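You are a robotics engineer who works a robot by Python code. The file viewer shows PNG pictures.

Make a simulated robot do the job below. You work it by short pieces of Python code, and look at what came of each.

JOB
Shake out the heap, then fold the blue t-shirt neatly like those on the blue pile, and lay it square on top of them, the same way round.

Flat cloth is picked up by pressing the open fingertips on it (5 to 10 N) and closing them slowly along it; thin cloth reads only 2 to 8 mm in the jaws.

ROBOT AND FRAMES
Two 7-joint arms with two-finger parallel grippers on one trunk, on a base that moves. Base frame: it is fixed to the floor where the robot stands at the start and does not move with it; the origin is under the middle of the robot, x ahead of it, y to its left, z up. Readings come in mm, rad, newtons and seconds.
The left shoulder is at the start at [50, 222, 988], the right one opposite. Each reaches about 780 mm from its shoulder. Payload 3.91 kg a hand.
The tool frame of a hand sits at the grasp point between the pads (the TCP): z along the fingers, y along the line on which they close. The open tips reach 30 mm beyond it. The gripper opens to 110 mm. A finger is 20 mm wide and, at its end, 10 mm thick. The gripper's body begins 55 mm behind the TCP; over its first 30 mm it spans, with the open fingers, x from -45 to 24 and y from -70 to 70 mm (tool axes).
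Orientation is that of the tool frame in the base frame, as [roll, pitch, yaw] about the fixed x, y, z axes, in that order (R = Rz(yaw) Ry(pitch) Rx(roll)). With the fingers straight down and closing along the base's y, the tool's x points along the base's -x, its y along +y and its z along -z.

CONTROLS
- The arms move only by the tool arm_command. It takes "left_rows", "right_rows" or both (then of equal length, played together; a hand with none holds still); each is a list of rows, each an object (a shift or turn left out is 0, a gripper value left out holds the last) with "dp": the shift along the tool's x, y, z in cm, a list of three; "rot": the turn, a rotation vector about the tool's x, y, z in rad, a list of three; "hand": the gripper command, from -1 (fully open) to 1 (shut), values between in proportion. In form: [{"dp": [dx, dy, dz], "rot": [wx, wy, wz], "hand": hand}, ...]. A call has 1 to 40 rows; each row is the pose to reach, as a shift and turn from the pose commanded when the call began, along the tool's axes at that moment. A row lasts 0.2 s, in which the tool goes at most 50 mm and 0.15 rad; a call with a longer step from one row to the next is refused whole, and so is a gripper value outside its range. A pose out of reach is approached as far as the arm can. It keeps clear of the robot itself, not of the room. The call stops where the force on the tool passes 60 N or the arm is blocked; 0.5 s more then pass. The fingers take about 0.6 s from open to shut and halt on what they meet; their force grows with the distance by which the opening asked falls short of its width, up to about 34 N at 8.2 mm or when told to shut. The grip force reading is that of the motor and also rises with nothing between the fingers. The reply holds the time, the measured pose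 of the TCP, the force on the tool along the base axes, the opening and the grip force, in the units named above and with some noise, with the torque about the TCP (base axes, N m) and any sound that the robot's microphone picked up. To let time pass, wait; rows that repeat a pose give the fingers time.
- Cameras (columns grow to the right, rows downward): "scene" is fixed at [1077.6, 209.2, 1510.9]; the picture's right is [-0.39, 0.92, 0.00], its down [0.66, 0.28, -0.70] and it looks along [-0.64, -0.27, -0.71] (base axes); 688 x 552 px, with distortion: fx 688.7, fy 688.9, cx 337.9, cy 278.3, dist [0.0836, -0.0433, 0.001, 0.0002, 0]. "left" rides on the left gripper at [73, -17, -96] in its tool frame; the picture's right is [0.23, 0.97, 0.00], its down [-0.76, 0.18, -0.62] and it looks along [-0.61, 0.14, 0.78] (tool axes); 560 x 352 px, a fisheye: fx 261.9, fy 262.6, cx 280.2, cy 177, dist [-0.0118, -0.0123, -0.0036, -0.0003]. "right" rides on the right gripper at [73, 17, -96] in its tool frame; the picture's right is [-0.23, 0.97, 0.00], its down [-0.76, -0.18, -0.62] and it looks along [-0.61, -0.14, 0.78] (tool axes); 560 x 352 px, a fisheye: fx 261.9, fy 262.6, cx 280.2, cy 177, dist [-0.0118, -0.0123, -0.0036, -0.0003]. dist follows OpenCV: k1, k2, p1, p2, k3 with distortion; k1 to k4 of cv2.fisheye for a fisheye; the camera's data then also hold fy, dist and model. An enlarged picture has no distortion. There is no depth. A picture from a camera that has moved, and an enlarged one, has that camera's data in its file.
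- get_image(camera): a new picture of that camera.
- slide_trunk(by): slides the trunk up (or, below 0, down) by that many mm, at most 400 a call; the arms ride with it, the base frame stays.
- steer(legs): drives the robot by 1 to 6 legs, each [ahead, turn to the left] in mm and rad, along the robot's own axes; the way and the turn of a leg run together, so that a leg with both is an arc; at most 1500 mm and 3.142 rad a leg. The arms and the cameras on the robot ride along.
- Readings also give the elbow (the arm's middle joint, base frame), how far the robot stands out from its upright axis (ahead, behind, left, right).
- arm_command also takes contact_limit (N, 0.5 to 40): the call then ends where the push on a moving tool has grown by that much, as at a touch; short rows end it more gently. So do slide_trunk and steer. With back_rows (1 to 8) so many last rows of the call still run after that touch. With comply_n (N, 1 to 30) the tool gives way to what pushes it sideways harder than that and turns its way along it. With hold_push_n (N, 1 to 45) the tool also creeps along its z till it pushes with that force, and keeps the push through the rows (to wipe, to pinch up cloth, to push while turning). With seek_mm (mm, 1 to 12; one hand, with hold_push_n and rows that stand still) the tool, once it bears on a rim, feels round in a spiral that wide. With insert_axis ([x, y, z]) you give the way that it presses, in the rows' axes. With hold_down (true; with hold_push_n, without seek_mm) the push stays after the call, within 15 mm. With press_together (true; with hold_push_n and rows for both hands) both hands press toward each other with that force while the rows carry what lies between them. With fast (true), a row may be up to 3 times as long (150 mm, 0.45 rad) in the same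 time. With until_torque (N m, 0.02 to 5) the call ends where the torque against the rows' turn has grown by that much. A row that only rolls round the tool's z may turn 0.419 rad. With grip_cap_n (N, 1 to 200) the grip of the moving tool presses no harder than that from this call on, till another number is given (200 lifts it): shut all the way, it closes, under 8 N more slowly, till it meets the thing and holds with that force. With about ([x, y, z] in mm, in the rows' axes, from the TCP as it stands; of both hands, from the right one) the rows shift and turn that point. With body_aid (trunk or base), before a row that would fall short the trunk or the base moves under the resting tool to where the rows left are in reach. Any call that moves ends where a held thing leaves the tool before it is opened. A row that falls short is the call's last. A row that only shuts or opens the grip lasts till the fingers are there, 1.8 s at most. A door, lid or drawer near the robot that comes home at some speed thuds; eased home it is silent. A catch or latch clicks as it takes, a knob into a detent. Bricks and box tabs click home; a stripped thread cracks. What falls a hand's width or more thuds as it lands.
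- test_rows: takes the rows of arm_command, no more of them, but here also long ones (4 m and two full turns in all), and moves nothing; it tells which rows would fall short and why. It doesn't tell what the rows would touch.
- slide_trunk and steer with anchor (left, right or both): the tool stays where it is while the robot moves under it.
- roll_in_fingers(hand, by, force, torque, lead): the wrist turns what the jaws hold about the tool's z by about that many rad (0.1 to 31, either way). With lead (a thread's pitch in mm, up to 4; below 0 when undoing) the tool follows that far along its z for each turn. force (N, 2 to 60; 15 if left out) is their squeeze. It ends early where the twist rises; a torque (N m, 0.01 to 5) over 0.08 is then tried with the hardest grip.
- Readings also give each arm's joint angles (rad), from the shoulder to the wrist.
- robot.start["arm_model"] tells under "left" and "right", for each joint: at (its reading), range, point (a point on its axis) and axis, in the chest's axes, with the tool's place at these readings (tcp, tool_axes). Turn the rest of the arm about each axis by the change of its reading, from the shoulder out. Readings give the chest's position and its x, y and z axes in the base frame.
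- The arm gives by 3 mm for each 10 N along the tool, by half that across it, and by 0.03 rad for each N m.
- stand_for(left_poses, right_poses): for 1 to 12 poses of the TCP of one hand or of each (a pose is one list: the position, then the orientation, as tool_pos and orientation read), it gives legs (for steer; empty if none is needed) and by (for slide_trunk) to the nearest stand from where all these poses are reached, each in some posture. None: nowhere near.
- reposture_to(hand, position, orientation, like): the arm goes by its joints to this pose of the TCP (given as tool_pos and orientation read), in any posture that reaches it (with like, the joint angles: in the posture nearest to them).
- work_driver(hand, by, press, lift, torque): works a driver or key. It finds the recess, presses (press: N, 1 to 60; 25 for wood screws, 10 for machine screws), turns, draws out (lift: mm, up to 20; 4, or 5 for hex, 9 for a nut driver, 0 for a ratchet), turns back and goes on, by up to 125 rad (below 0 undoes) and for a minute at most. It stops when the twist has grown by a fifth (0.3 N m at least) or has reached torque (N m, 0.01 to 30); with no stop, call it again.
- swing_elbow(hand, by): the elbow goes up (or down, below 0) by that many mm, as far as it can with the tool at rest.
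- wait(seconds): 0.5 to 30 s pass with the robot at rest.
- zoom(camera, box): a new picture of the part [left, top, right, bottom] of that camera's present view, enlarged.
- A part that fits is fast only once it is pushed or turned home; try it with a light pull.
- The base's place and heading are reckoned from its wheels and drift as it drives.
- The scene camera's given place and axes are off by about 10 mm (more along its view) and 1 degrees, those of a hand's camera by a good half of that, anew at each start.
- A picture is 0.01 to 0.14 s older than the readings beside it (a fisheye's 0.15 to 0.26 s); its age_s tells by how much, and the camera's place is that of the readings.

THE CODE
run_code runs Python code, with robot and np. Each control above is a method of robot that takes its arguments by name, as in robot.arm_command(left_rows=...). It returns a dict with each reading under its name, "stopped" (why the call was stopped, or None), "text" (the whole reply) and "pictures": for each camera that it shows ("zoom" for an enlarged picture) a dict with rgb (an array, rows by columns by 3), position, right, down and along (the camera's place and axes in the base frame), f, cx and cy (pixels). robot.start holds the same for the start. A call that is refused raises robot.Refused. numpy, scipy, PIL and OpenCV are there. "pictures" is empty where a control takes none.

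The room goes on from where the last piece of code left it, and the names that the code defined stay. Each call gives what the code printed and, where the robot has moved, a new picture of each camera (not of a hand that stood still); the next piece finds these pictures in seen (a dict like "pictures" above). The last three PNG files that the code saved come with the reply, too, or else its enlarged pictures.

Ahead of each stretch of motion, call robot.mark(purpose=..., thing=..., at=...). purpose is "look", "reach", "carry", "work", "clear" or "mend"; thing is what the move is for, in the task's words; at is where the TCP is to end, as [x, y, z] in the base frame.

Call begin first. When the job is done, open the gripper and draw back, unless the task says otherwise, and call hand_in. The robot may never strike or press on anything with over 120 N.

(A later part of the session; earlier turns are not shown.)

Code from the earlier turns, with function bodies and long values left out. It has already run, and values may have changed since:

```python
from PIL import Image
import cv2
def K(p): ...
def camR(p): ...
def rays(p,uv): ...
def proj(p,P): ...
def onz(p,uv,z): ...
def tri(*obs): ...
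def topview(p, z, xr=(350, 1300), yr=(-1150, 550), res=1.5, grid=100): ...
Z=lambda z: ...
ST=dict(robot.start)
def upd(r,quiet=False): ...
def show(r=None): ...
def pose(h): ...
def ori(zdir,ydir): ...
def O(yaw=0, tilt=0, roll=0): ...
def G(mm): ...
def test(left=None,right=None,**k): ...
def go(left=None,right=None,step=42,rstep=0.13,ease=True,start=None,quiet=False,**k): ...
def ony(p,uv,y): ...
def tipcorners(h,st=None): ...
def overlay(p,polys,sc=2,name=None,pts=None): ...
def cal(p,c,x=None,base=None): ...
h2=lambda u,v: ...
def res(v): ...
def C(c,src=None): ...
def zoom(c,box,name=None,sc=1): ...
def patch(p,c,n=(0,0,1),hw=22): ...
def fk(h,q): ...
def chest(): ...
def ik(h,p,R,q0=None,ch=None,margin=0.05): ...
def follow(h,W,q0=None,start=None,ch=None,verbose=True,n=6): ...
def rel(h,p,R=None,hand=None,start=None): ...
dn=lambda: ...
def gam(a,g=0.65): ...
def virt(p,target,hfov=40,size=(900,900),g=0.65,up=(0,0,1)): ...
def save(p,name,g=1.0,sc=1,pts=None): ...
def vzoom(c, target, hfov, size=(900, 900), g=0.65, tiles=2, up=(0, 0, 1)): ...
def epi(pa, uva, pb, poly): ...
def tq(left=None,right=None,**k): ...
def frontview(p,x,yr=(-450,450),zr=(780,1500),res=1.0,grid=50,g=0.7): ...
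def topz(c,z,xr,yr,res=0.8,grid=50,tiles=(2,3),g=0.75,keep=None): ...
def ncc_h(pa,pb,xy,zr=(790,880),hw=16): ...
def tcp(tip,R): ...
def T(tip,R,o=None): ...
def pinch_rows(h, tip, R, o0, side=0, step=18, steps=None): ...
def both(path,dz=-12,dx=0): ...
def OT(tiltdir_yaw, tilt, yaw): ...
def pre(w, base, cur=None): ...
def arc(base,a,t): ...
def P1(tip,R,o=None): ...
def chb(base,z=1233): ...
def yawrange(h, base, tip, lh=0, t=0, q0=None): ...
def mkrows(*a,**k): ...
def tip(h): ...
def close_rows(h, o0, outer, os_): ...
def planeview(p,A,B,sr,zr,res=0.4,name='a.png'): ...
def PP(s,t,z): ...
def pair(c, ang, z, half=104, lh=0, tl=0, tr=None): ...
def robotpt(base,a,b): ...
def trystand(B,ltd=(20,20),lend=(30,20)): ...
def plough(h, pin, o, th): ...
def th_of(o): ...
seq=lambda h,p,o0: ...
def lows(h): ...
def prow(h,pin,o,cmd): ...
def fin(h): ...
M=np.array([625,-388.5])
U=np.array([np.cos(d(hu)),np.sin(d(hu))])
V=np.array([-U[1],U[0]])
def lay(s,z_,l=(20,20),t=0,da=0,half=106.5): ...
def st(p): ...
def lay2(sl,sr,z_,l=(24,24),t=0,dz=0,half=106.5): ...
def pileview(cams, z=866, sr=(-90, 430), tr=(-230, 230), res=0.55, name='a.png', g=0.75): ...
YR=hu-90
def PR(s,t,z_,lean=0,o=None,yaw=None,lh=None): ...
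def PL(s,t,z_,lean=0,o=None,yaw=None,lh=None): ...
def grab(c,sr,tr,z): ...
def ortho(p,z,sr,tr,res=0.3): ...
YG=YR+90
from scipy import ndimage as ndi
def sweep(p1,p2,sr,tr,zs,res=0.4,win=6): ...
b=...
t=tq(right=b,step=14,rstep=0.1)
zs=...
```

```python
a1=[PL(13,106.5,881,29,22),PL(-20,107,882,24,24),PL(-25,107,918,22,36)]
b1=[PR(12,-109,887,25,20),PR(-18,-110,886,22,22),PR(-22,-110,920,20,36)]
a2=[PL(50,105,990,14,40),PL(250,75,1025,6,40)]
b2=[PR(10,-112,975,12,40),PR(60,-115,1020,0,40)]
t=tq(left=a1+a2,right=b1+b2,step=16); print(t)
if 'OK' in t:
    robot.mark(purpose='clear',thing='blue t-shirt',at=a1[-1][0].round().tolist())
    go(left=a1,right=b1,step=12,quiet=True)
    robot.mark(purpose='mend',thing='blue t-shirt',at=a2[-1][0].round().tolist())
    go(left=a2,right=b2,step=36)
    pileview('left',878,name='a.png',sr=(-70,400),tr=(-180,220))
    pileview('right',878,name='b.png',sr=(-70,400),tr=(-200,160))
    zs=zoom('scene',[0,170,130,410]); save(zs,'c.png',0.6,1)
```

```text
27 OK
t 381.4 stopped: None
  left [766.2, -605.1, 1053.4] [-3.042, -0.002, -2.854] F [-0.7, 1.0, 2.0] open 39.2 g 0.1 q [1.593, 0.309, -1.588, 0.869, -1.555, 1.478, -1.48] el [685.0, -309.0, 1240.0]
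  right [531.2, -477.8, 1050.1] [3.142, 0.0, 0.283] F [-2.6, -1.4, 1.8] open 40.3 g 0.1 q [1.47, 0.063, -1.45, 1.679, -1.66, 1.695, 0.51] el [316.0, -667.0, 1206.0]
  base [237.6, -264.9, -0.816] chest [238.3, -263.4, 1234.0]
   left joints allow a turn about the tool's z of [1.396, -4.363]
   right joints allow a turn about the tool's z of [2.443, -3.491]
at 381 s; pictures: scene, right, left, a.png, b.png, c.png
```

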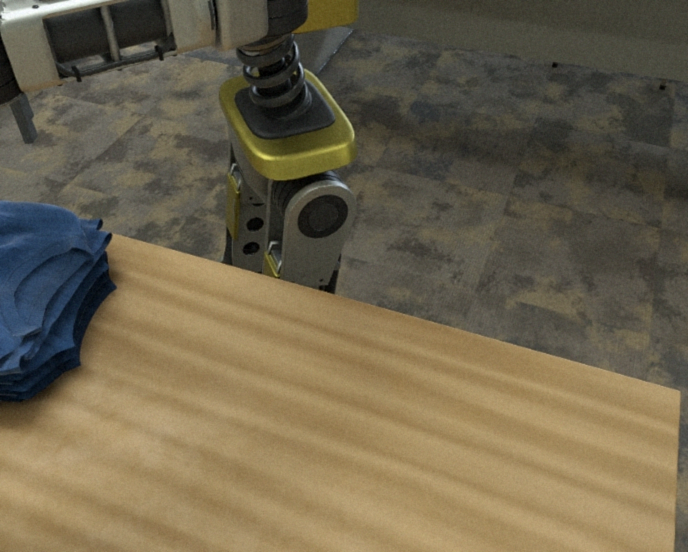

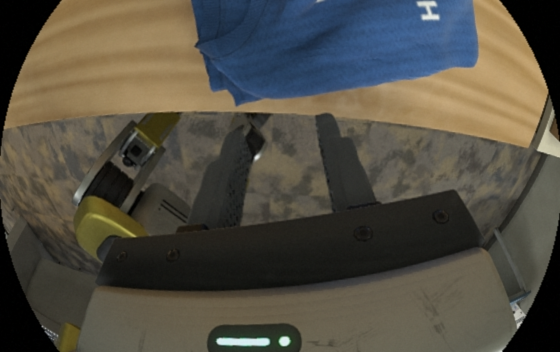

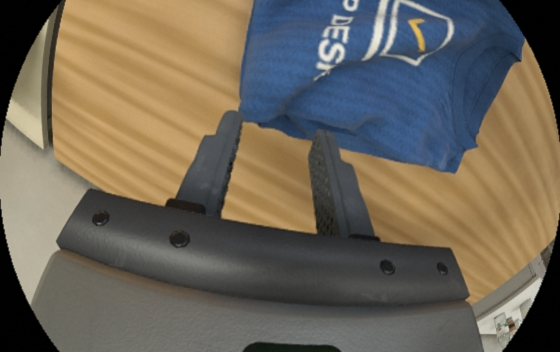

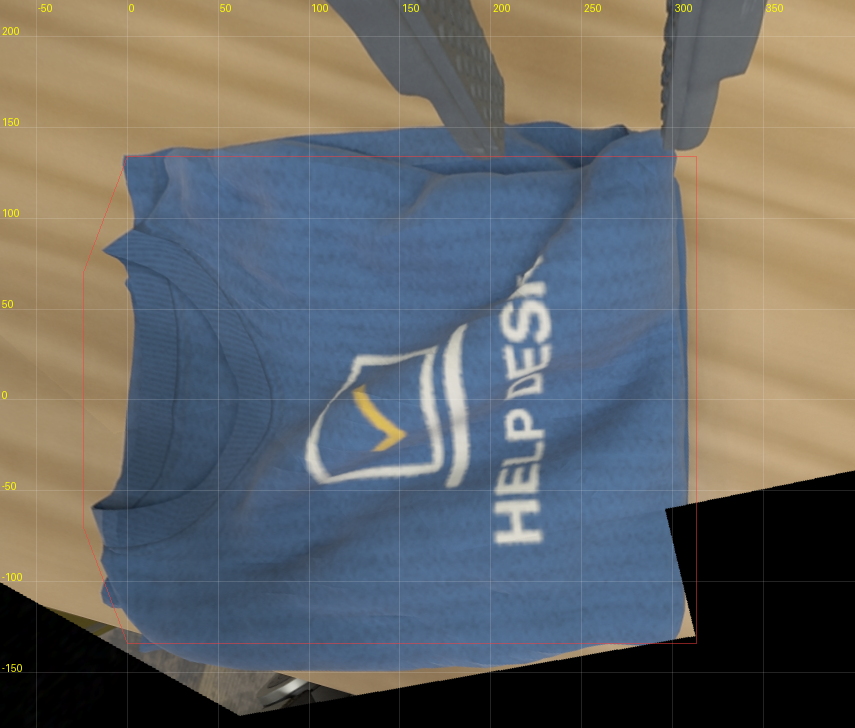

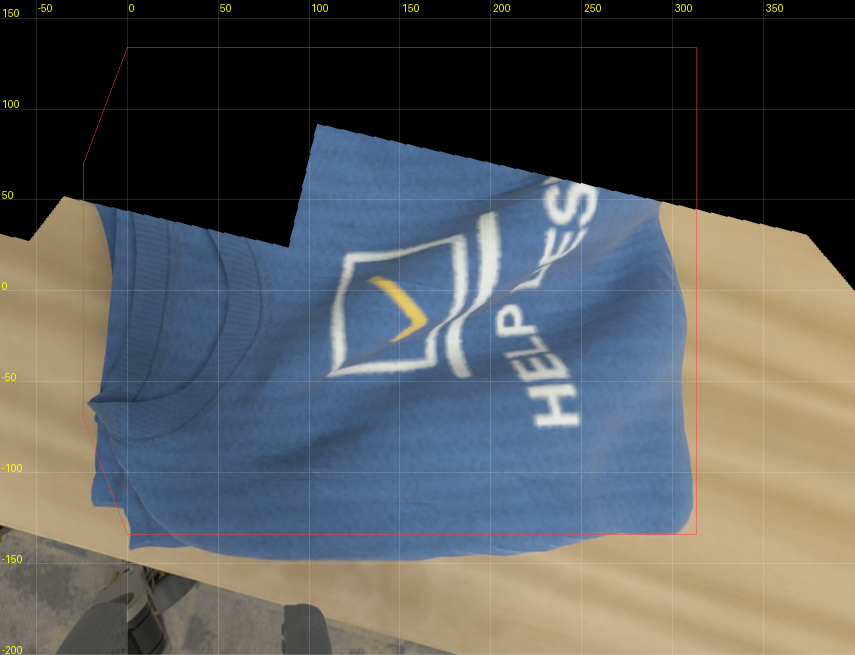

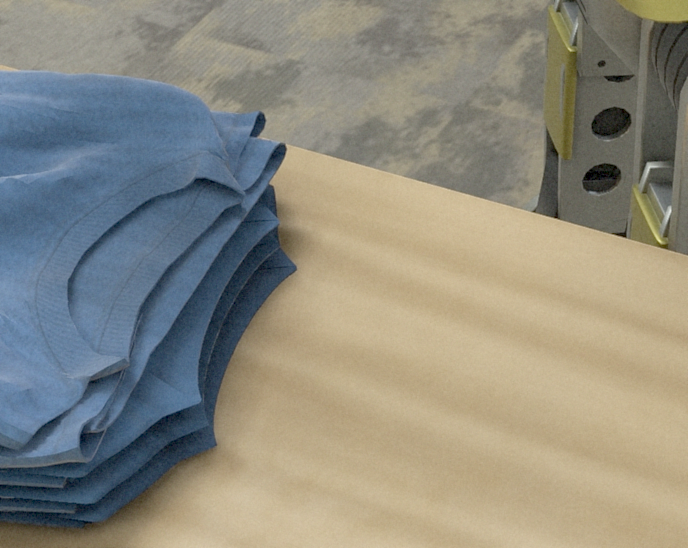

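```python
print(st(C('left')['position']),st(C('right')['position']))
def tiles(c,sr,tr,z,ns=3,nt=3):
    out=[]
    for i in range(ns):
        for j in range(nt):
            s_=(sr[0]+(sr[1]-sr[0])*i/ns,sr[0]+(sr[1]-sr[0])*(i+1)/ns); t_=(tr[0]+(tr[1]-tr[0])*j/nt,tr[0]+(tr[1]-tr[0])*(j+1)/nt)
            try: out.append((s_,t_,grab(c,s_,t_,z)))
            except Exception as e: out.append((s_,t_,None))
    return out
SR2,TR2=(-20,320),(-150,150)
TL=tiles('left',SR2,TR2,890); TRr=tiles('right',SR2,TR2,890)
def hmap(TA,TB,step=20,zs=np.arange(850,945,1.5),qmin=0.45):
    res={}
    for (s_,t_,p1),(_,_,p2) in zip(TA,TB):
        if p1 is None or p2 is None: continue
        Zm,Q=sweep(p1,p2,s_,t_,zs,res=0.7,win=7)
        for s in range(0,321,step):
            for t in range(-140,141,step):
                if s_[0]<=s<s_[1] and t_[0]<t<=t_[1]:
                    i,j=min(int((t_[1]-t)/0.7),Zm.shape[0]-1),min(int((s-s_[0])/0.7),Zm.shape[1]-1); res[s,t]=(Zm[i,j],Q[i,j])
    print('t\\s ',*['%4d'%s for s in range(0,321,step)])
    for t in range(140,-141,-step): print('%4d'%t,*[('%4d'%res[s,t][0] if (s,t) in res and res[s,t][1]>qmin else '   .') for s in range(0,321,step)])
    return res
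H1=hmap(TL,TRr)
vl=vzoom('left',PP(250,100,885),50,size=(900,750),up=(V[0],V[1],0)); save(vl,'a.png',1.0,1)
vr=vzoom('right',PP(220,0,885),70,size=(900,750)); save(vr,'b.png',1.0,1)
```

```text
[ 251.6    5.1 1151.9] [  75.4  -40.2 1150.4]
t\s     0   20   40   60   80  100  120  140  160  180  200  220  240  260  280  300  320
 140    .    .    .    .    .    .    .    .    .    .    .    .    .    .    .    .    .
 120    .    .    .    .    .    .    .    .    .    .    .    .    .    .    .    .    .
 100    .    .    .    .    .    .    .    .    .    .    .    .    .    .    .    .    .
  80    .    .    .    .    .    .    .    .    .    .    .    .    .    .    .    .    .
  60    .    .    .    .    .    .    .    .    .    .    .    .    .    .    .    .    .
  40    .    .    .    .    .    .    .    .    .    .    .    .    .    .    .    .    .
  20    .    .    .    .    .    .    .    .    .    .    .    .    .    .    .    .    .
   0    .    .    .    .    .    .    .    .    .    .    .    .    .    .    .    .    .
 -20    .    .    .  872    .  896  898  899  895  872    .  869    .  884    .    .    .
 -40    .    .    .    .    .    .    .  860  871    .    .    .    .    .    .    .    .
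 -60    .    .    .    .    .    .    .  854    .    .  905    .    .    .    .    .    .
 -80    .    .    .  874    .  895    .  902  902  905    .    .    .    .    .    .    .
-100    .  881    .    .    .  895    .    .    .    .    .    .    .    .    .    .    .
-120    .    .    .    .  898    .    .    .    .    .    .    .    .    .    .    .    .
-140    .    .    .  875    .    .    .    .    .    .    .    .    .    .    .    .    .
at 381 s; pictures: a.png, b.png
```

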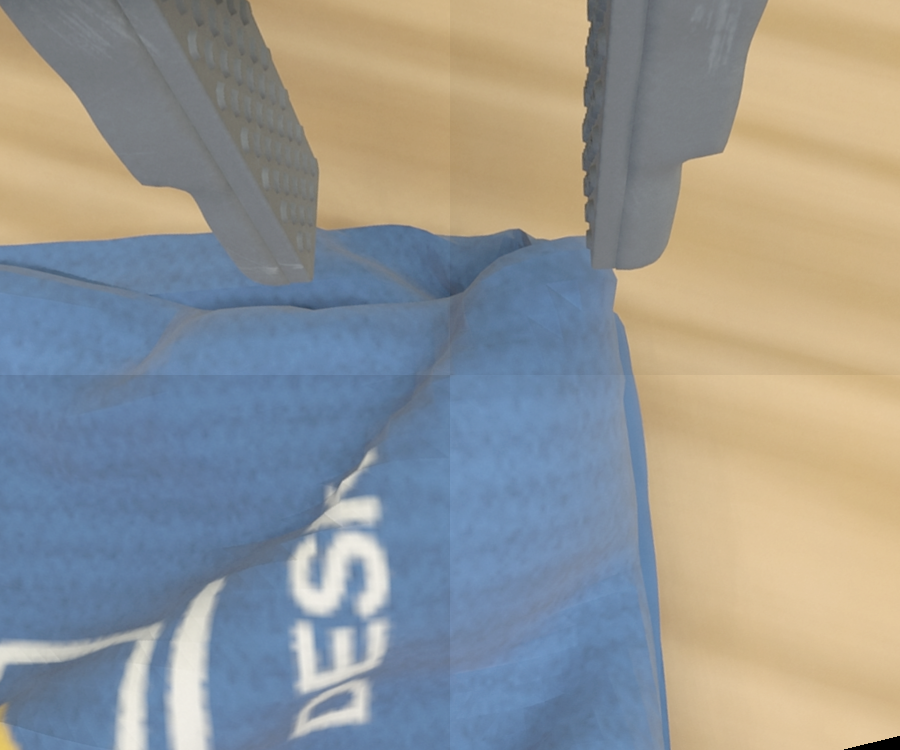

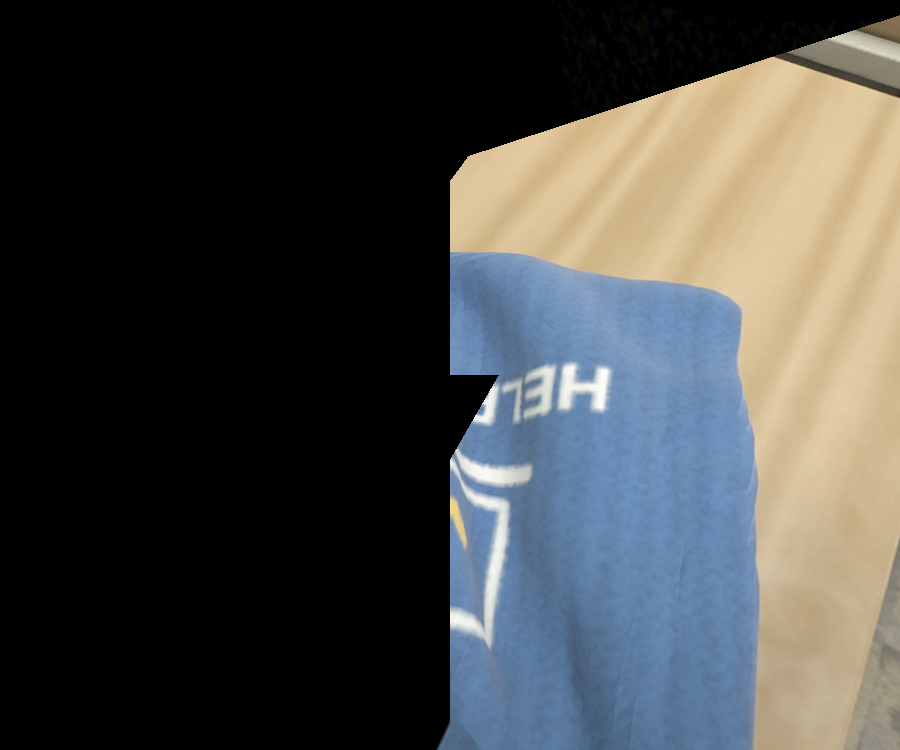

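```python
def shifted(p,dt):
    q=dict(p); q['position']=np.array(p['position'])+np.r_[dt*V,0]; return q
best=[]
for dt in np.arange(-6,6.1,1.0):
    sc=[]
    for k in (0,3,6):
        s_,t_,p1=TL[k]; p2=TRr[k][2]
        Zm,Q=sweep(p1,shifted(p2,dt),s_,t_,np.arange(856,925,2.0),res=0.9,win=7); sc.append(Q.mean())
    best.append((np.mean(sc),dt))
print([(round(a,2),b) for a,b in best]); dt=max(best)[1]
H1=hmap(TL,[(a,b,None if c is None else shifted(c,dt)) for a,b,c in TRr],zs=np.arange(850,935,1.5),qmin=0.35)
```

```text
Traceback (most recent call last):
  File "code162", line 8, in <module>
    Zm,Q=sweep(p1,shifted(p2,dt),s_,t_,np.arange(856,925,2.0),res=0.9,win=7); sc.append(Q.mean())
         ~~~~~^^^^^^^^^^^^^^^^^^^^^^^^^^^^^^^^^^^^^^^^^^^^^^^^^^^^^^^^^^^^^^
  File "code155", line 7, in sweep
    g_=ortho(p,z_,sr,tr,res).astype(np.float32).sum(2); g_=ndi.gaussian_filter(g_,0.5/res)-ndi.gaussian_filter(g_,3/res); ims.append(np.clip(g_,-6,6))
       ~~~~~^^^^^^^^^^^^^^^^
  File "code154", line 8, in ortho
    u=proj(p,P).astype(np.float32)
      ~~~~^^^^^
  File "code2", line 23, in proj
    P=np.array(P,float).reshape(-1,3); c=(P-p['position'])@camR(p)
                                            ~^^^^^^^^^^^^
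TypeError: 'NoneType' object is not subscriptable
at 381 s; pictures: none, as the robot has not moved
```

```python
def plate(c,z=878,sr=(-70,400),tr=(-200,220),res=0.5):
    xs=[(M+s*U+t*V) for s in sr for t in tr]; xr=(min(p[0] for p in xs),max(p[0] for p in xs)); yr=(min(p[1] for p in xs),max(p[1] for p in xs))
    im=np.array(topz(c,z,xr,yr,res=res,grid=100000,g=0.8,tiles=(4,4))); cam=cal(robot.get_image(camera=c)['pictures'][c],c)['position']
    return dict(im=im,xr=xr,yr=yr,res=res,z=z,cam=np.array(cam))
def resamp(pl_,S,Tt,z_,dt=0):
    X=M[0]+S*U[0]+(Tt+dt)*V[0]; Y=M[1]+S*U[1]+(Tt+dt)*V[1]; c=pl_['cam']; k=(c[2]-pl_['z'])/(c[2]-z_)
    X=c[0]+(X-c[0])*k; Y=c[1]+(Y-c[1])*k
    return cv2.remap(pl_['im'],((pl_['yr'][1]-Y)/pl_['res']).astype(np.float32),((pl_['xr'][1]-X)/pl_['res']).astype(np.float32),cv2.INTER_LINEAR)
def heights(p1,p2,dts=np.arange(-6,6.1,1.5),zs=np.arange(850,932,1.5),res=1.0,win=6,name='a.png',axis='t'):
    Tt,S=np.meshgrid(np.arange(170,-170,-res),np.arange(-40,340,res),indexing='ij')
    def feat(pl_,z_,dt):
        raw=resamp(pl_,S+(dt if axis=='s' else 0),Tt,z_,dt if axis=='t' else 0).astype(np.float32).sum(2); g_=ndi.gaussian_filter(raw,0.8/res)-ndi.gaussian_filter(raw,4/res)
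        return np.clip(g_,-7,7)*ndi.binary_erosion(raw>20,iterations=6)
    f=lambda x:ndi.gaussian_filter(x,win/res)
    F1=[feat(p1,z_,0) for z_ in zs]; N1=[f(a*a) for a in F1]; best=None
    for dt in dts:
        sc=[]
        for a,n1,z_ in zip(F1,N1,zs):
            b=feat(p2,z_,dt); sc.append(f(a*b)/np.sqrt(n1*f(b*b)+1e-2))
        sc=np.array(sc); q=sc.max(0)
        if best is None: best=(q,zs[sc.argmax(0)],q*0+dt)
        else:
            m=ndi.gaussian_filter(q,12/res)>ndi.gaussian_filter(best[0],12/res); best=(np.where(m,q,best[0]),np.where(m,zs[sc.argmax(0)],best[1]),np.where(m,dt,best[2]))
    q,Z,D=best; Z=ndi.median_filter(Z,7)
    print('t\\s ',*['%4d'%s for s in range(0,321,20)])
    for t in range(140,-141,-20): print('%4d'%t,*[('%4d'%Z[int((170-t)/res),int((s+40)/res)] if q[int((170-t)/res),int((s+40)/res)]>0.4 else '   .') for s in range(0,321,20)])
    col=cv2.applyColorMap(np.clip((Z-855)/65*255,0,255).astype(np.uint8),cv2.COLORMAP_JET)[:,:,::-1].copy(); col[q<0.4]=0
    Image.fromarray(col).resize((760,680),Image.NEAREST).save(name); return Z,q
P_L=plate('left'); P_R=plate('right')
Z1,Q1=heights(P_L,P_R)
```

```text
t\s     0   20   40   60   80  100  120  140  160  180  200  220  240  260  280  300  320
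 140    .    .    .    .    .    .    .    .    .    .    .    .    .    .    .    .    .
 120    .    .    .    .    .    .    .    .    .    .    .    .    .    .    .    .    .
 100    .    .    .    .    .    .    .    .    .    .    .    .    .    .    .    .    .
  80    .    .    .    .    .    .    .    .    .    .    .    .    .    .    .    .    .
  60    .    .    .    .    .    .    .    .  877  884  886    .    .    .    .    .  851
  40  874  869    .    .    .    .    .    .  875  896  911  913  911    .    .    .  856
  20    .  869  868  872  869    .  871    .  901  883  907    .  902  868  866  862  863
   0    .  869  866  869  868  878    .  901  902  902  901  871  869  868  880  869  901
 -20  868  868  871  871  871  898  898  898  895  872  871  869  872  896  887  875  896
 -40  868  868  872    .  892  898  893  871  872  920  878  896  902  902  889  872  872
 -60  874  878  877  881  887  880  877  884  902  904  905  907  905  902  881  857    .
 -80  878  884  881  883  883  893  898  902  904  905  907  907  902  893  892    .    .
-100    .  886  887  895  896  898  901  904  901  902  901  901  896  892  892    .    .
-120  877  865  881  899  899  899  899  898  898  901  901  901  889  892  865  857    .
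-140  851  865  857  865  868  886  889  889  889  889  890    .  862  859    .    .    .
at 381 s; pictures: a.png
```

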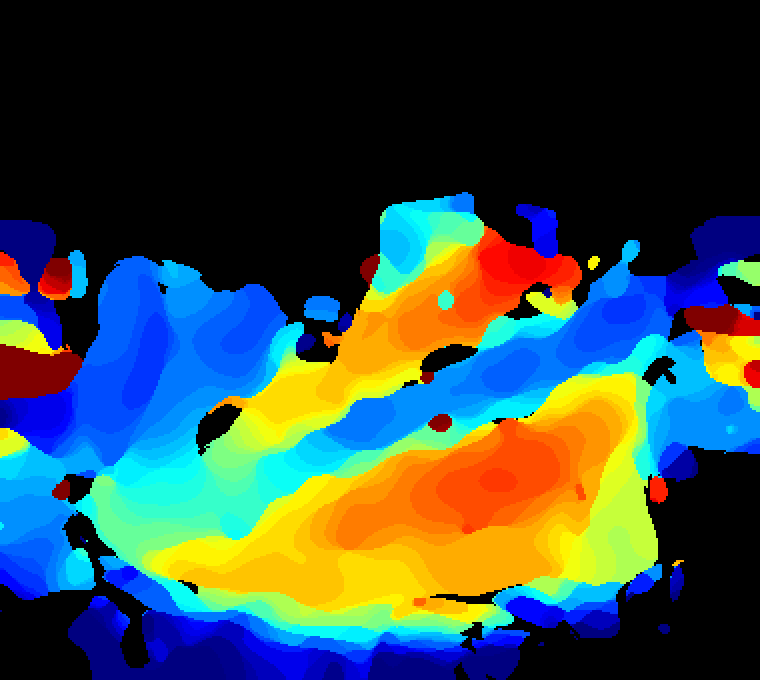

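```python
a=[PL(168,92,945,0,62)]
t=tq(left=a+[PL(166,92,862,0,62),PL(145,122,866,0,62,yaw=YR+187)]); print(t)
if 'OK' in t:
    robot.mark(purpose='work',thing='blue t-shirt',at=PL(145,122,869)[0].round().tolist())
    go(left=a,step=36,quiet=True)
    P_L2=plate('left'); print(st(P_L2['cam']))
    Z2,Q2=heights(P_L,P_L2,dts=[-1.5,0,1.5],name='a.png')
    pileview('left',878,name='b.png',sr=(-70,400),tr=(-80,220))
```

```text
7 OK
[ 181.    22.4 1072.3]
t\s     0   20   40   60   80  100  120  140  160  180  200  220  240  260  280  300  320
 140  850  859  875  883    .    .    .  923  922  866    .    .  866  892  892    .  931
 120  868  872  880  884  886    .    .  883  880  892  887  850  884  907  907  899    .
 100  851  863  866  872  881  887  884  884  871  899  896  890  898  913  886  880  916
  80  890  850  857  866  875  875  871  883  886  892  890  905  910  914  887    .  923
  60  883  902  851  859  865  869  868  866  869  877  889  907  913  910    .    .  850
  40  883  895  919  857  860  863  860  863  871  892  904  908  907  898    .    .  850
  20  877  896  916  854  857  860  863  874  896  899  902  902  895    .  862    .  853
   0  871  893  911  853  859  875  878  890  898  896  889  871  863  863  878    .  862
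 -20  877  896  862  862  863  887  890  887  886  868  862  865  865  889  889  865  865
 -40  878  862  862  868  886  889  872  869  869  869    .  890  893  895  884    .  860
 -60  872  866  868  875  880  872  871  881  892  890    .    .    .    .    .    .  856
 -80  878  875  875  877  875  875  880    .    .    .    .    .    .    .    .    .    .
-100    .  875    .    .    .    .    .    .    .    .    .    .    .    .    .    .    .
-120    .    .    .    .    .    .    .    .    .    .    .    .    .    .    .    .    .
-140    .    .    .    .    .    .    .    .    .    .    .    .    .    .    .    .    .
at 383 s; pictures: scene, left, a.png, b.png
```

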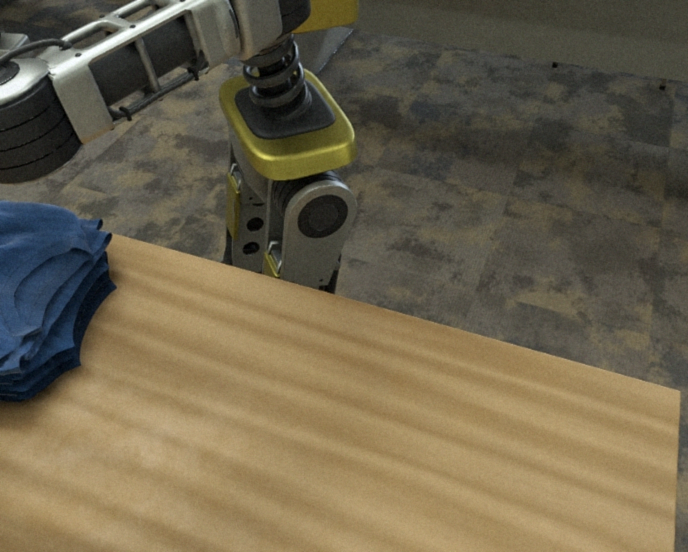

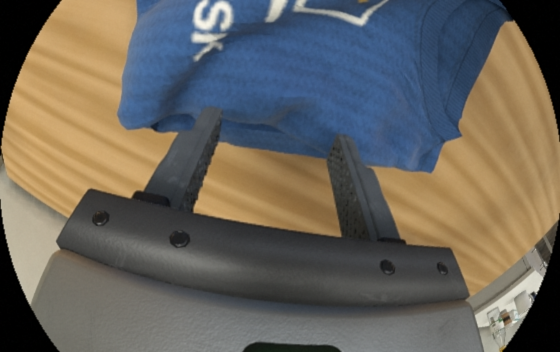

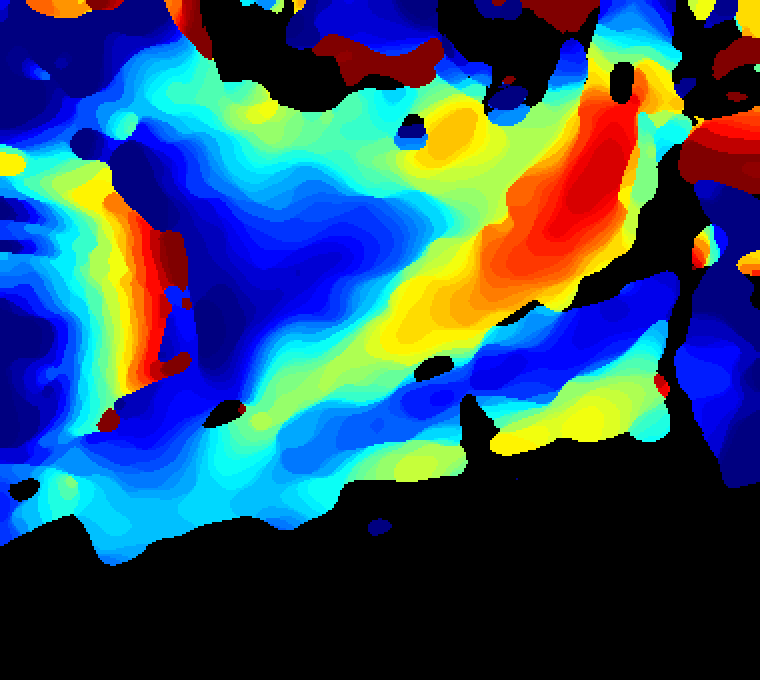

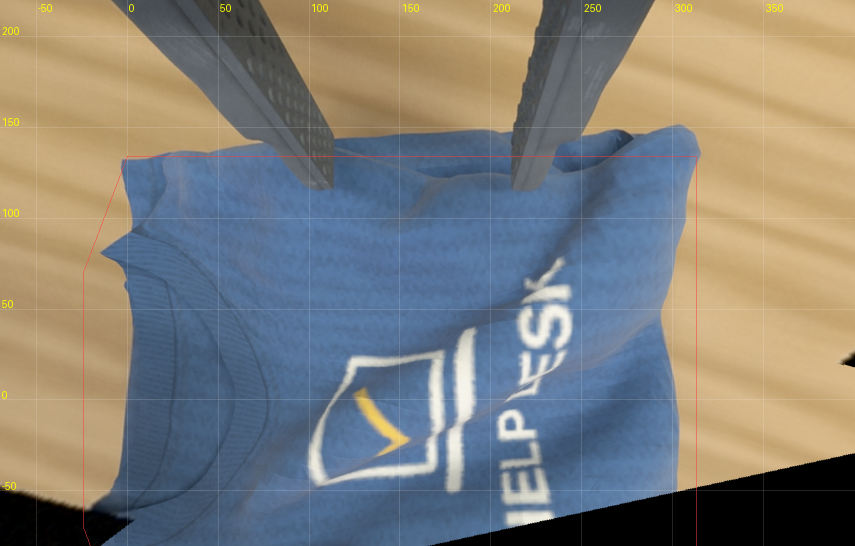

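```python
go(left=[PL(166,86,885,0,62)],step=25,quiet=True)
go(left=[PL(166,86,870,0,62)],step=4,ease=False,contact_limit=5,quiet=True); print(ST['stopped'],st(tip('left')),ST['left_wrist_force'])
z0=max(870,tip('left')[2]+(2 if ST['stopped'] else 0))
go(left=[PL(145,116,z0,0,62,yaw=YR+187)],step=6,quiet=True); print(st(tip('left')),ST['left_wrist_force'])
pileview('left',878,name='a.png',sr=(-70,400),tr=(-20,220))
pileview('right',878,name='b.png',sr=(-70,400),tr=(-200,160))
```

```text
None [165.2  86.  870.2] [-0.7, -1.3, 2.6]
[145.5 115.9 870.3] [-0.3, 0.3, 3.1]
at 388 s; pictures: scene, left, a.png, b.png
```

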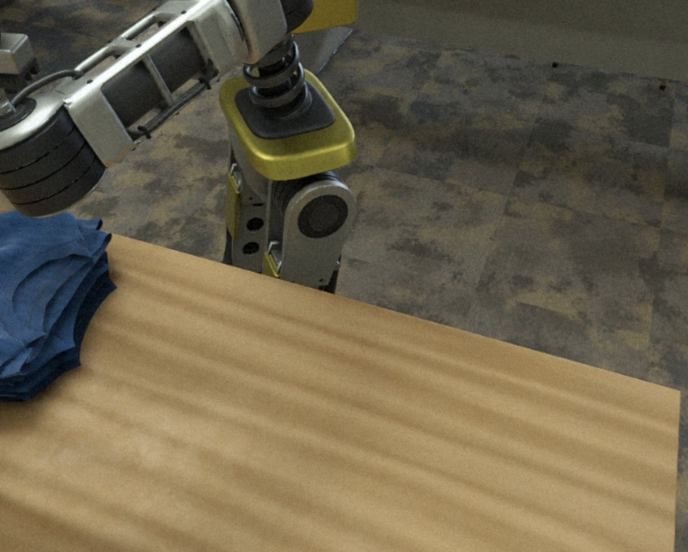

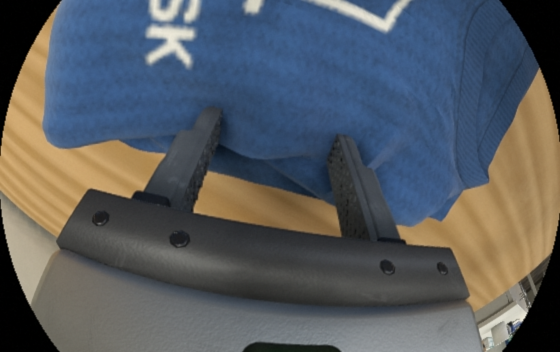

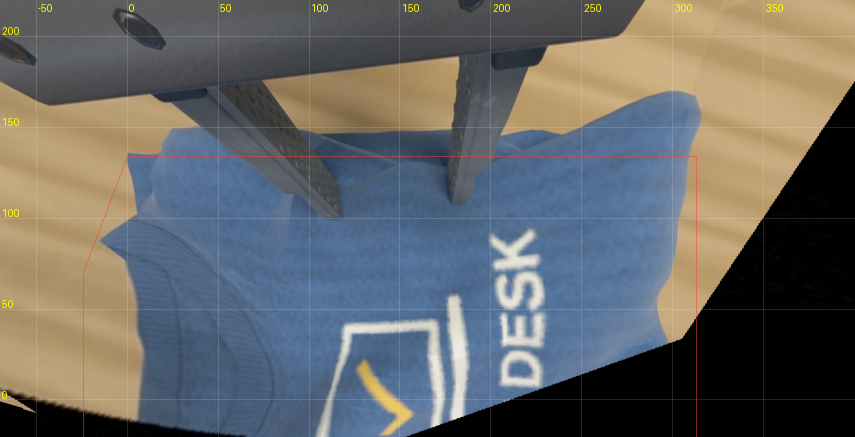

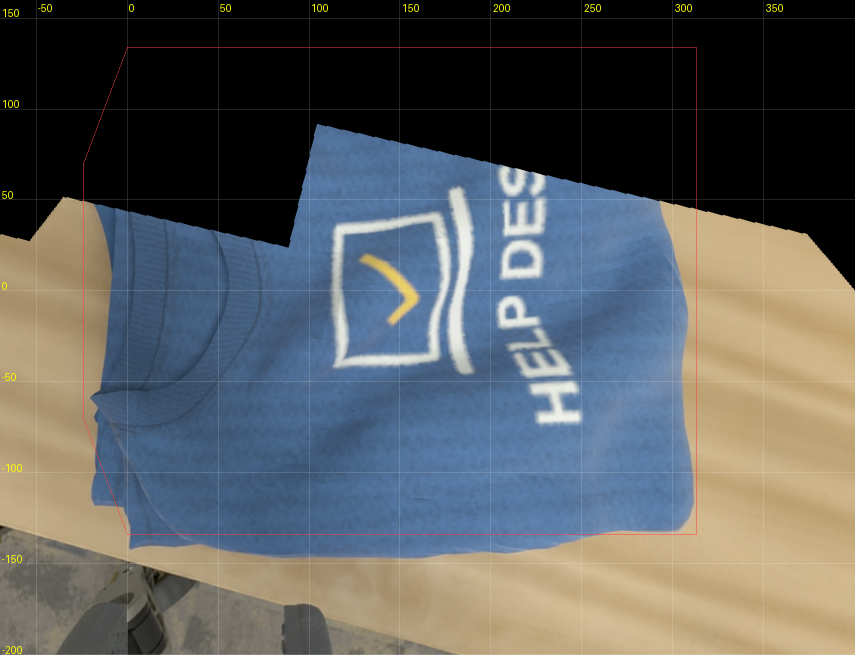

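```python
a=[PL(143,126,870.5,0,62,yaw=YR+187)]
a2=[PL(143,126,905,0,62,yaw=YR+187),PL(180,115,965,0,55,yaw=YR+184),PL(262,95,1000,2,46)]
t=tq(left=a+a2); print(t)
if 'OK' in t:
    go(left=a,step=5,quiet=True)
    robot.mark(purpose='work',thing='blue t-shirt',at=a2[-1][0].round().tolist())
    go(left=a2,step=28,quiet=True)
    P_L=plate('left'); P_R=plate('right'); print(st(P_L['cam']))
    Z1,Q1=heights(P_L,P_R,name='a.png')
    pileview('left',878,name='b.png',sr=(-70,400),tr=(-180,220))
    vl=vzoom('left',PP(265,110,885),55,size=(900,750),up=(V[0],V[1],0)); save(vl,'c.png',1.0,1)
```

```text
6 OK
[ 272.    24.1 1127.1]
t\s     0   20   40   60   80  100  120  140  160  180  200  220  240  260  280  300  320
 140    .    .    .    .    .    .    .    .    .    .    .    .    .    .    .    .    .
 120    .    .    .    .    .    .    .    .    .    .    .    .    .    .    .    .    .
 100    .    .    .    .    .    .    .    .    .    .    .    .    .    .    .    .    .
  80    .    .    .    .    .    .    .    .    .    .    .    .    .    .    .    .    .
  60    .    .    .    .    .    .    .    .  889  875  883    .    .    .    .    .  851
  40  868    .    .    .    .    .    .  905  884  883  880    .  887  886  872  854  857
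  20  871  865  863  866  863  871    .    .  883  925  877  878  881  871  868  860  920
   0    .  865  863  866  865  878  880  881  880  919  869  871  871  868  869  862  896
 -20  863  863  868  868  866  881  881  874  874  871  869  868  871  890  892  857  871
 -40  863  863  869  872  881  878  875  872  868  881  880    .  896  898  863    .    .
 -60    .  875  875  875  880  877  875  883  889  901  902  904  902  899  869    .    .
 -80    .  880  880  880  883  880  892  898  899  904  904  904  901  890  871    .    .
-100    .  850  889  886  889  895  895  899  898  878  860    .  865  853  860    .    .
-120    .    .  866  851  859  860  859  868  851    .    .  854    .    .    .    .    .
-140    .    .    .  866    .    .  853    .    .    .    .    .    .    .    .    .    .
at 391 s; pictures: scene, left, a.png, b.png, c.png
```

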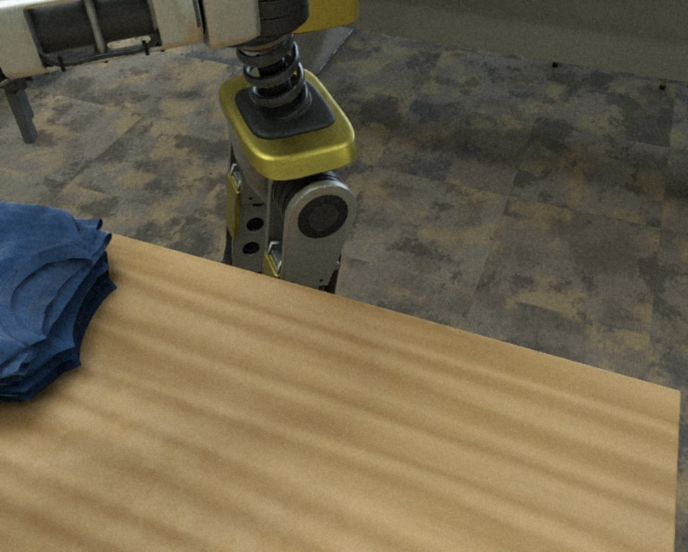

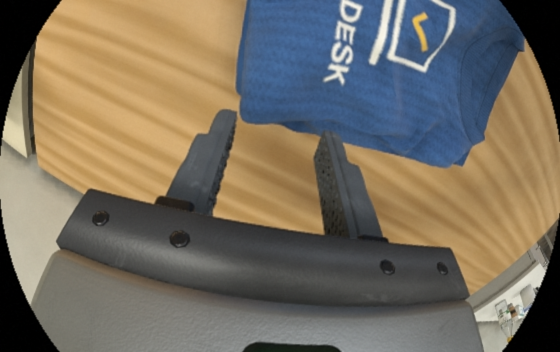

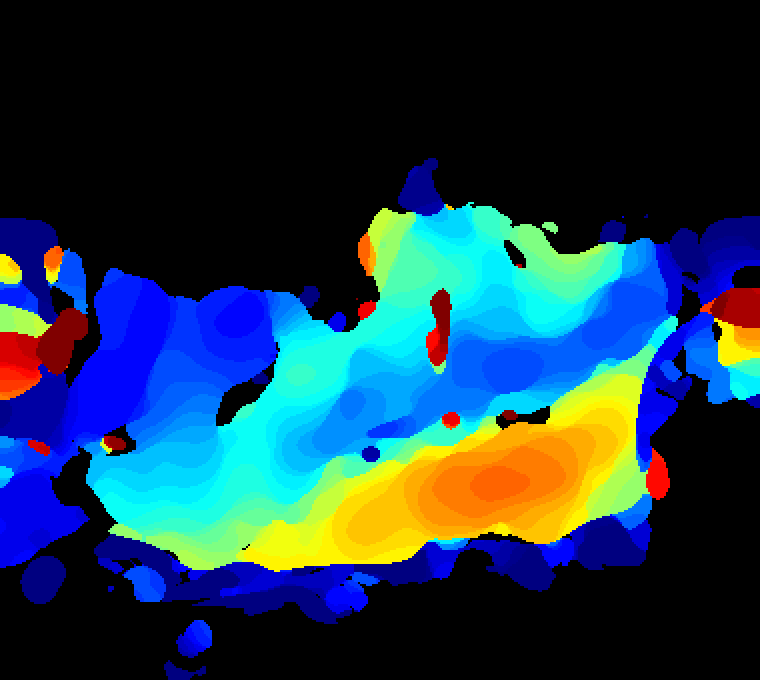

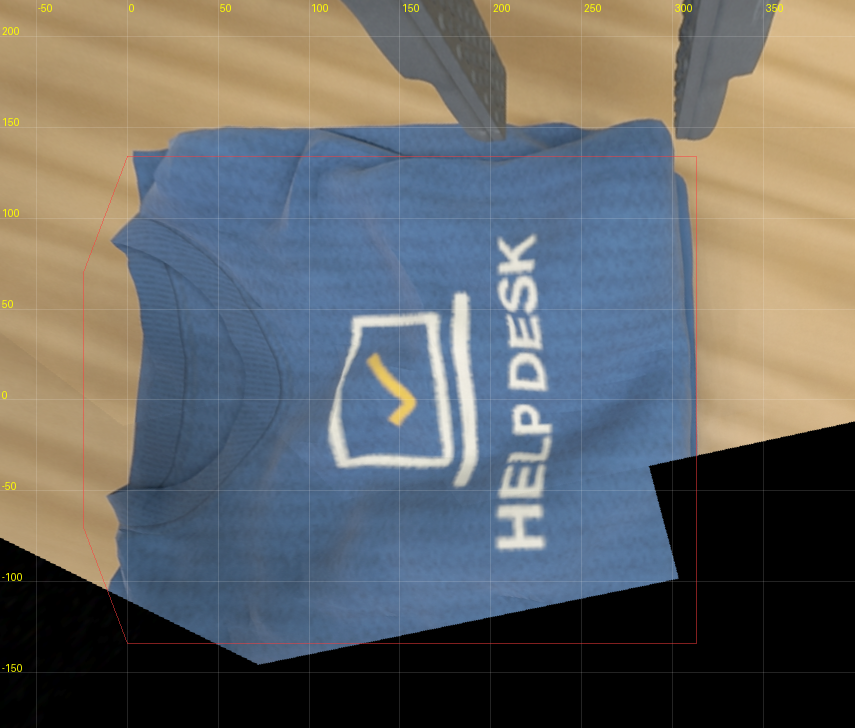

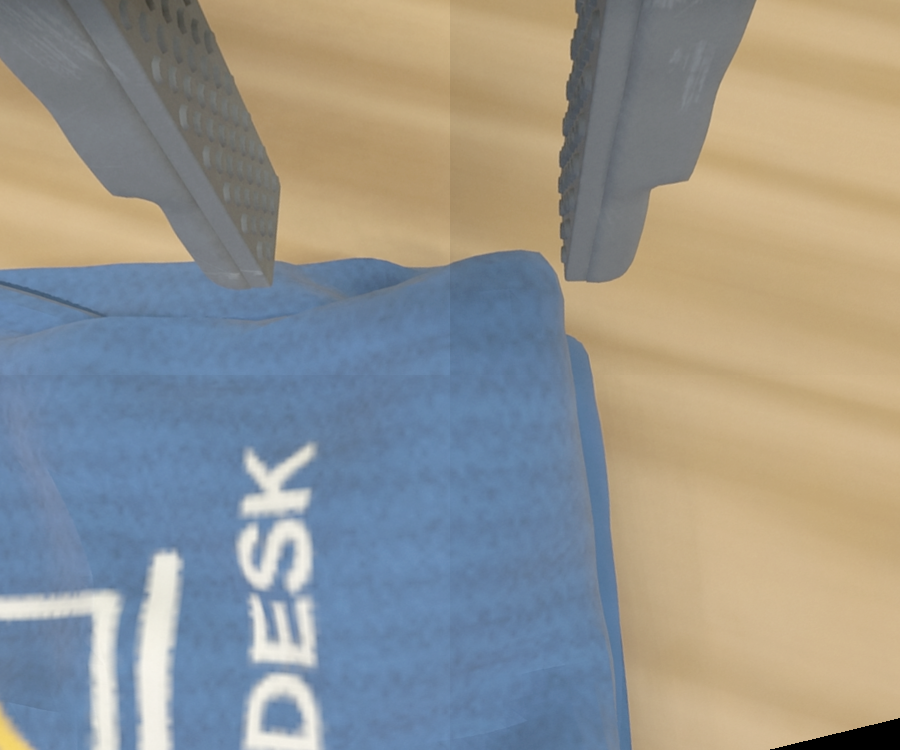

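```python
a=[PL(200,150,1030,2,46),PL(110,175,1060,0,46)]
b=[PR(130,-105,985,0,66),PR(196,-88,915,0,66)]
t=tq(left=a+[a[-1]]*2,right=b+[PR(196,-88,862,0,66),PR(196,-68,866,0,66)]); print(t)
if 'OK' in t:
    robot.mark(purpose='work',thing='blue t-shirt',at=PR(196,-70,872)[0].round().tolist())
    go(left=a,right=b,step=32,quiet=True)
    go(right=[PR(196,-88,884,0,66)],step=14,quiet=True)
    go(right=[PR(196,-88,863,0,66)],step=4,ease=False,contact_limit=5,quiet=True); print(ST['stopped'],st(tip('right')),ST['right_wrist_force'])
    pileview('right',875,name='a.png',sr=(30,380),tr=(-200,40))
```

```text
8 OK
None [196.  -87.6 863.5] [-0.6, -0.9, 4.2]
at 396 s; pictures: scene, right, left, a.png
```

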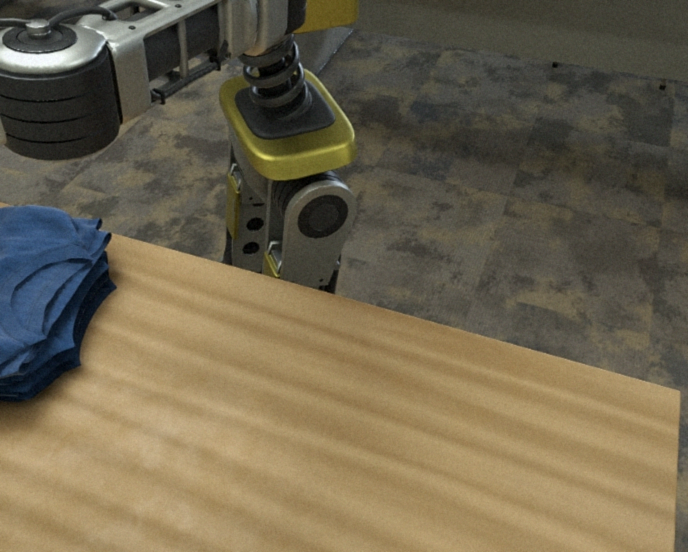

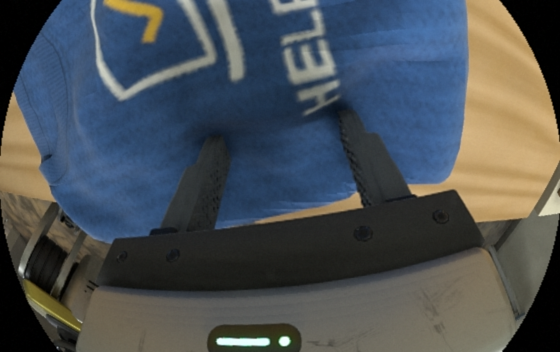

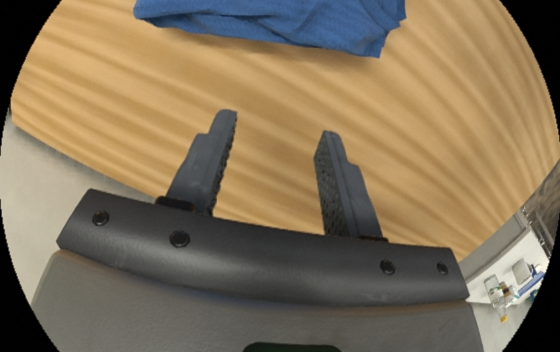

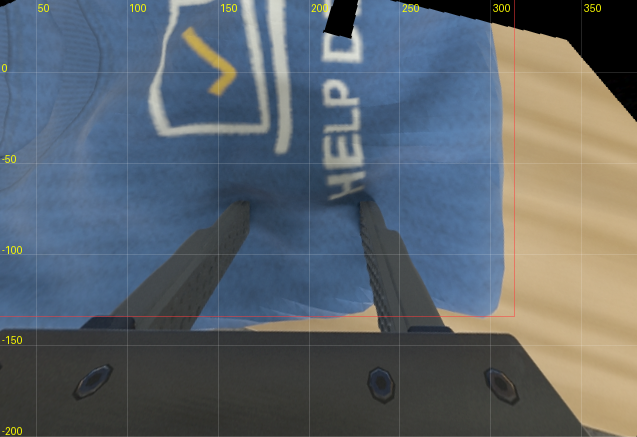

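```python
go(right=[PR(196,-76,865,0,66)],step=5,quiet=True)
robot.mark(purpose='clear',thing='blue t-shirt',at=PR(215,-75,1060)[0].round().tolist())
b=[PR(196,-76,900,0,66),PR(200,-76,970,0,80),PR(215,-75,1060,0,100)]
print(tq(right=b))
go(right=b,step=26,quiet=True)
P_L=plate('left'); P_R=plate('right'); print(st(P_L['cam']),st(P_R['cam']))
pileview('right',878,name='b.png',sr=(-70,400),tr=(-200,200))
pileview('left',878,name='c.png',sr=(-70,400),tr=(-100,220))
Z1,Q1=heights(P_L,P_R,name='a.png',dts=np.arange(-4.5,4.6,1.5))
```

```text
6 OK
[ 123.7  104.4 1187. ] [ 231.8   -0.1 1190.5]
t\s     0   20   40   60   80  100  120  140  160  180  200  220  240  260  280  300  320
 140  854  913    .    .  931  907  865  928  931    .    .    .    .    .    .    .    .
 120  859    .  881  880  874  884  898    .    .    .    .    .    .    .    .    .    .
 100  931  863  869  863  907  866    .  854    .    .    .    .    .    .    .    .    .
  80  857  857  859  860  863  865  865  869  853  889    .    .    .    .    .    .    .
  60  854  854  856  859  862  863  863  865  874  871  878  884  889  878  874    .  856
  40  856  853  856  859  859  859  857  859  868  871    .    .    .  886  851  851  851
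  20  929  851  851  856    .    .    .    .    .    .    .    .    .    .  884    .  857
   0  851  851  853    .    .    .    .    .    .    .    .    .    .  859  859  868  859
 -20    .  850    .    .    .    .    .    .    .    .    .    .    .  857    .    .    .
 -40    .    .    .    .    .    .    .    .    .    .    .    .    .    .    .    .    .
 -60    .    .    .    .    .    .    .    .    .    .    .    .    .    .    .    .    .
 -80    .    .    .    .    .    .    .    .    .    .    .    .    .    .    .    .    .
-100    .    .    .    .    .    .    .    .    .    .    .    .    .    .    .    .    .
-120    .    .    .    .    .    .    .    .    .    .    .    .    .    .    .    .    .
-140    .    .    .    .    .    .    .    .    .    .    .    .    .    .    .    .    .
at 403 s; pictures: scene, right, b.png, c.png, a.png
```

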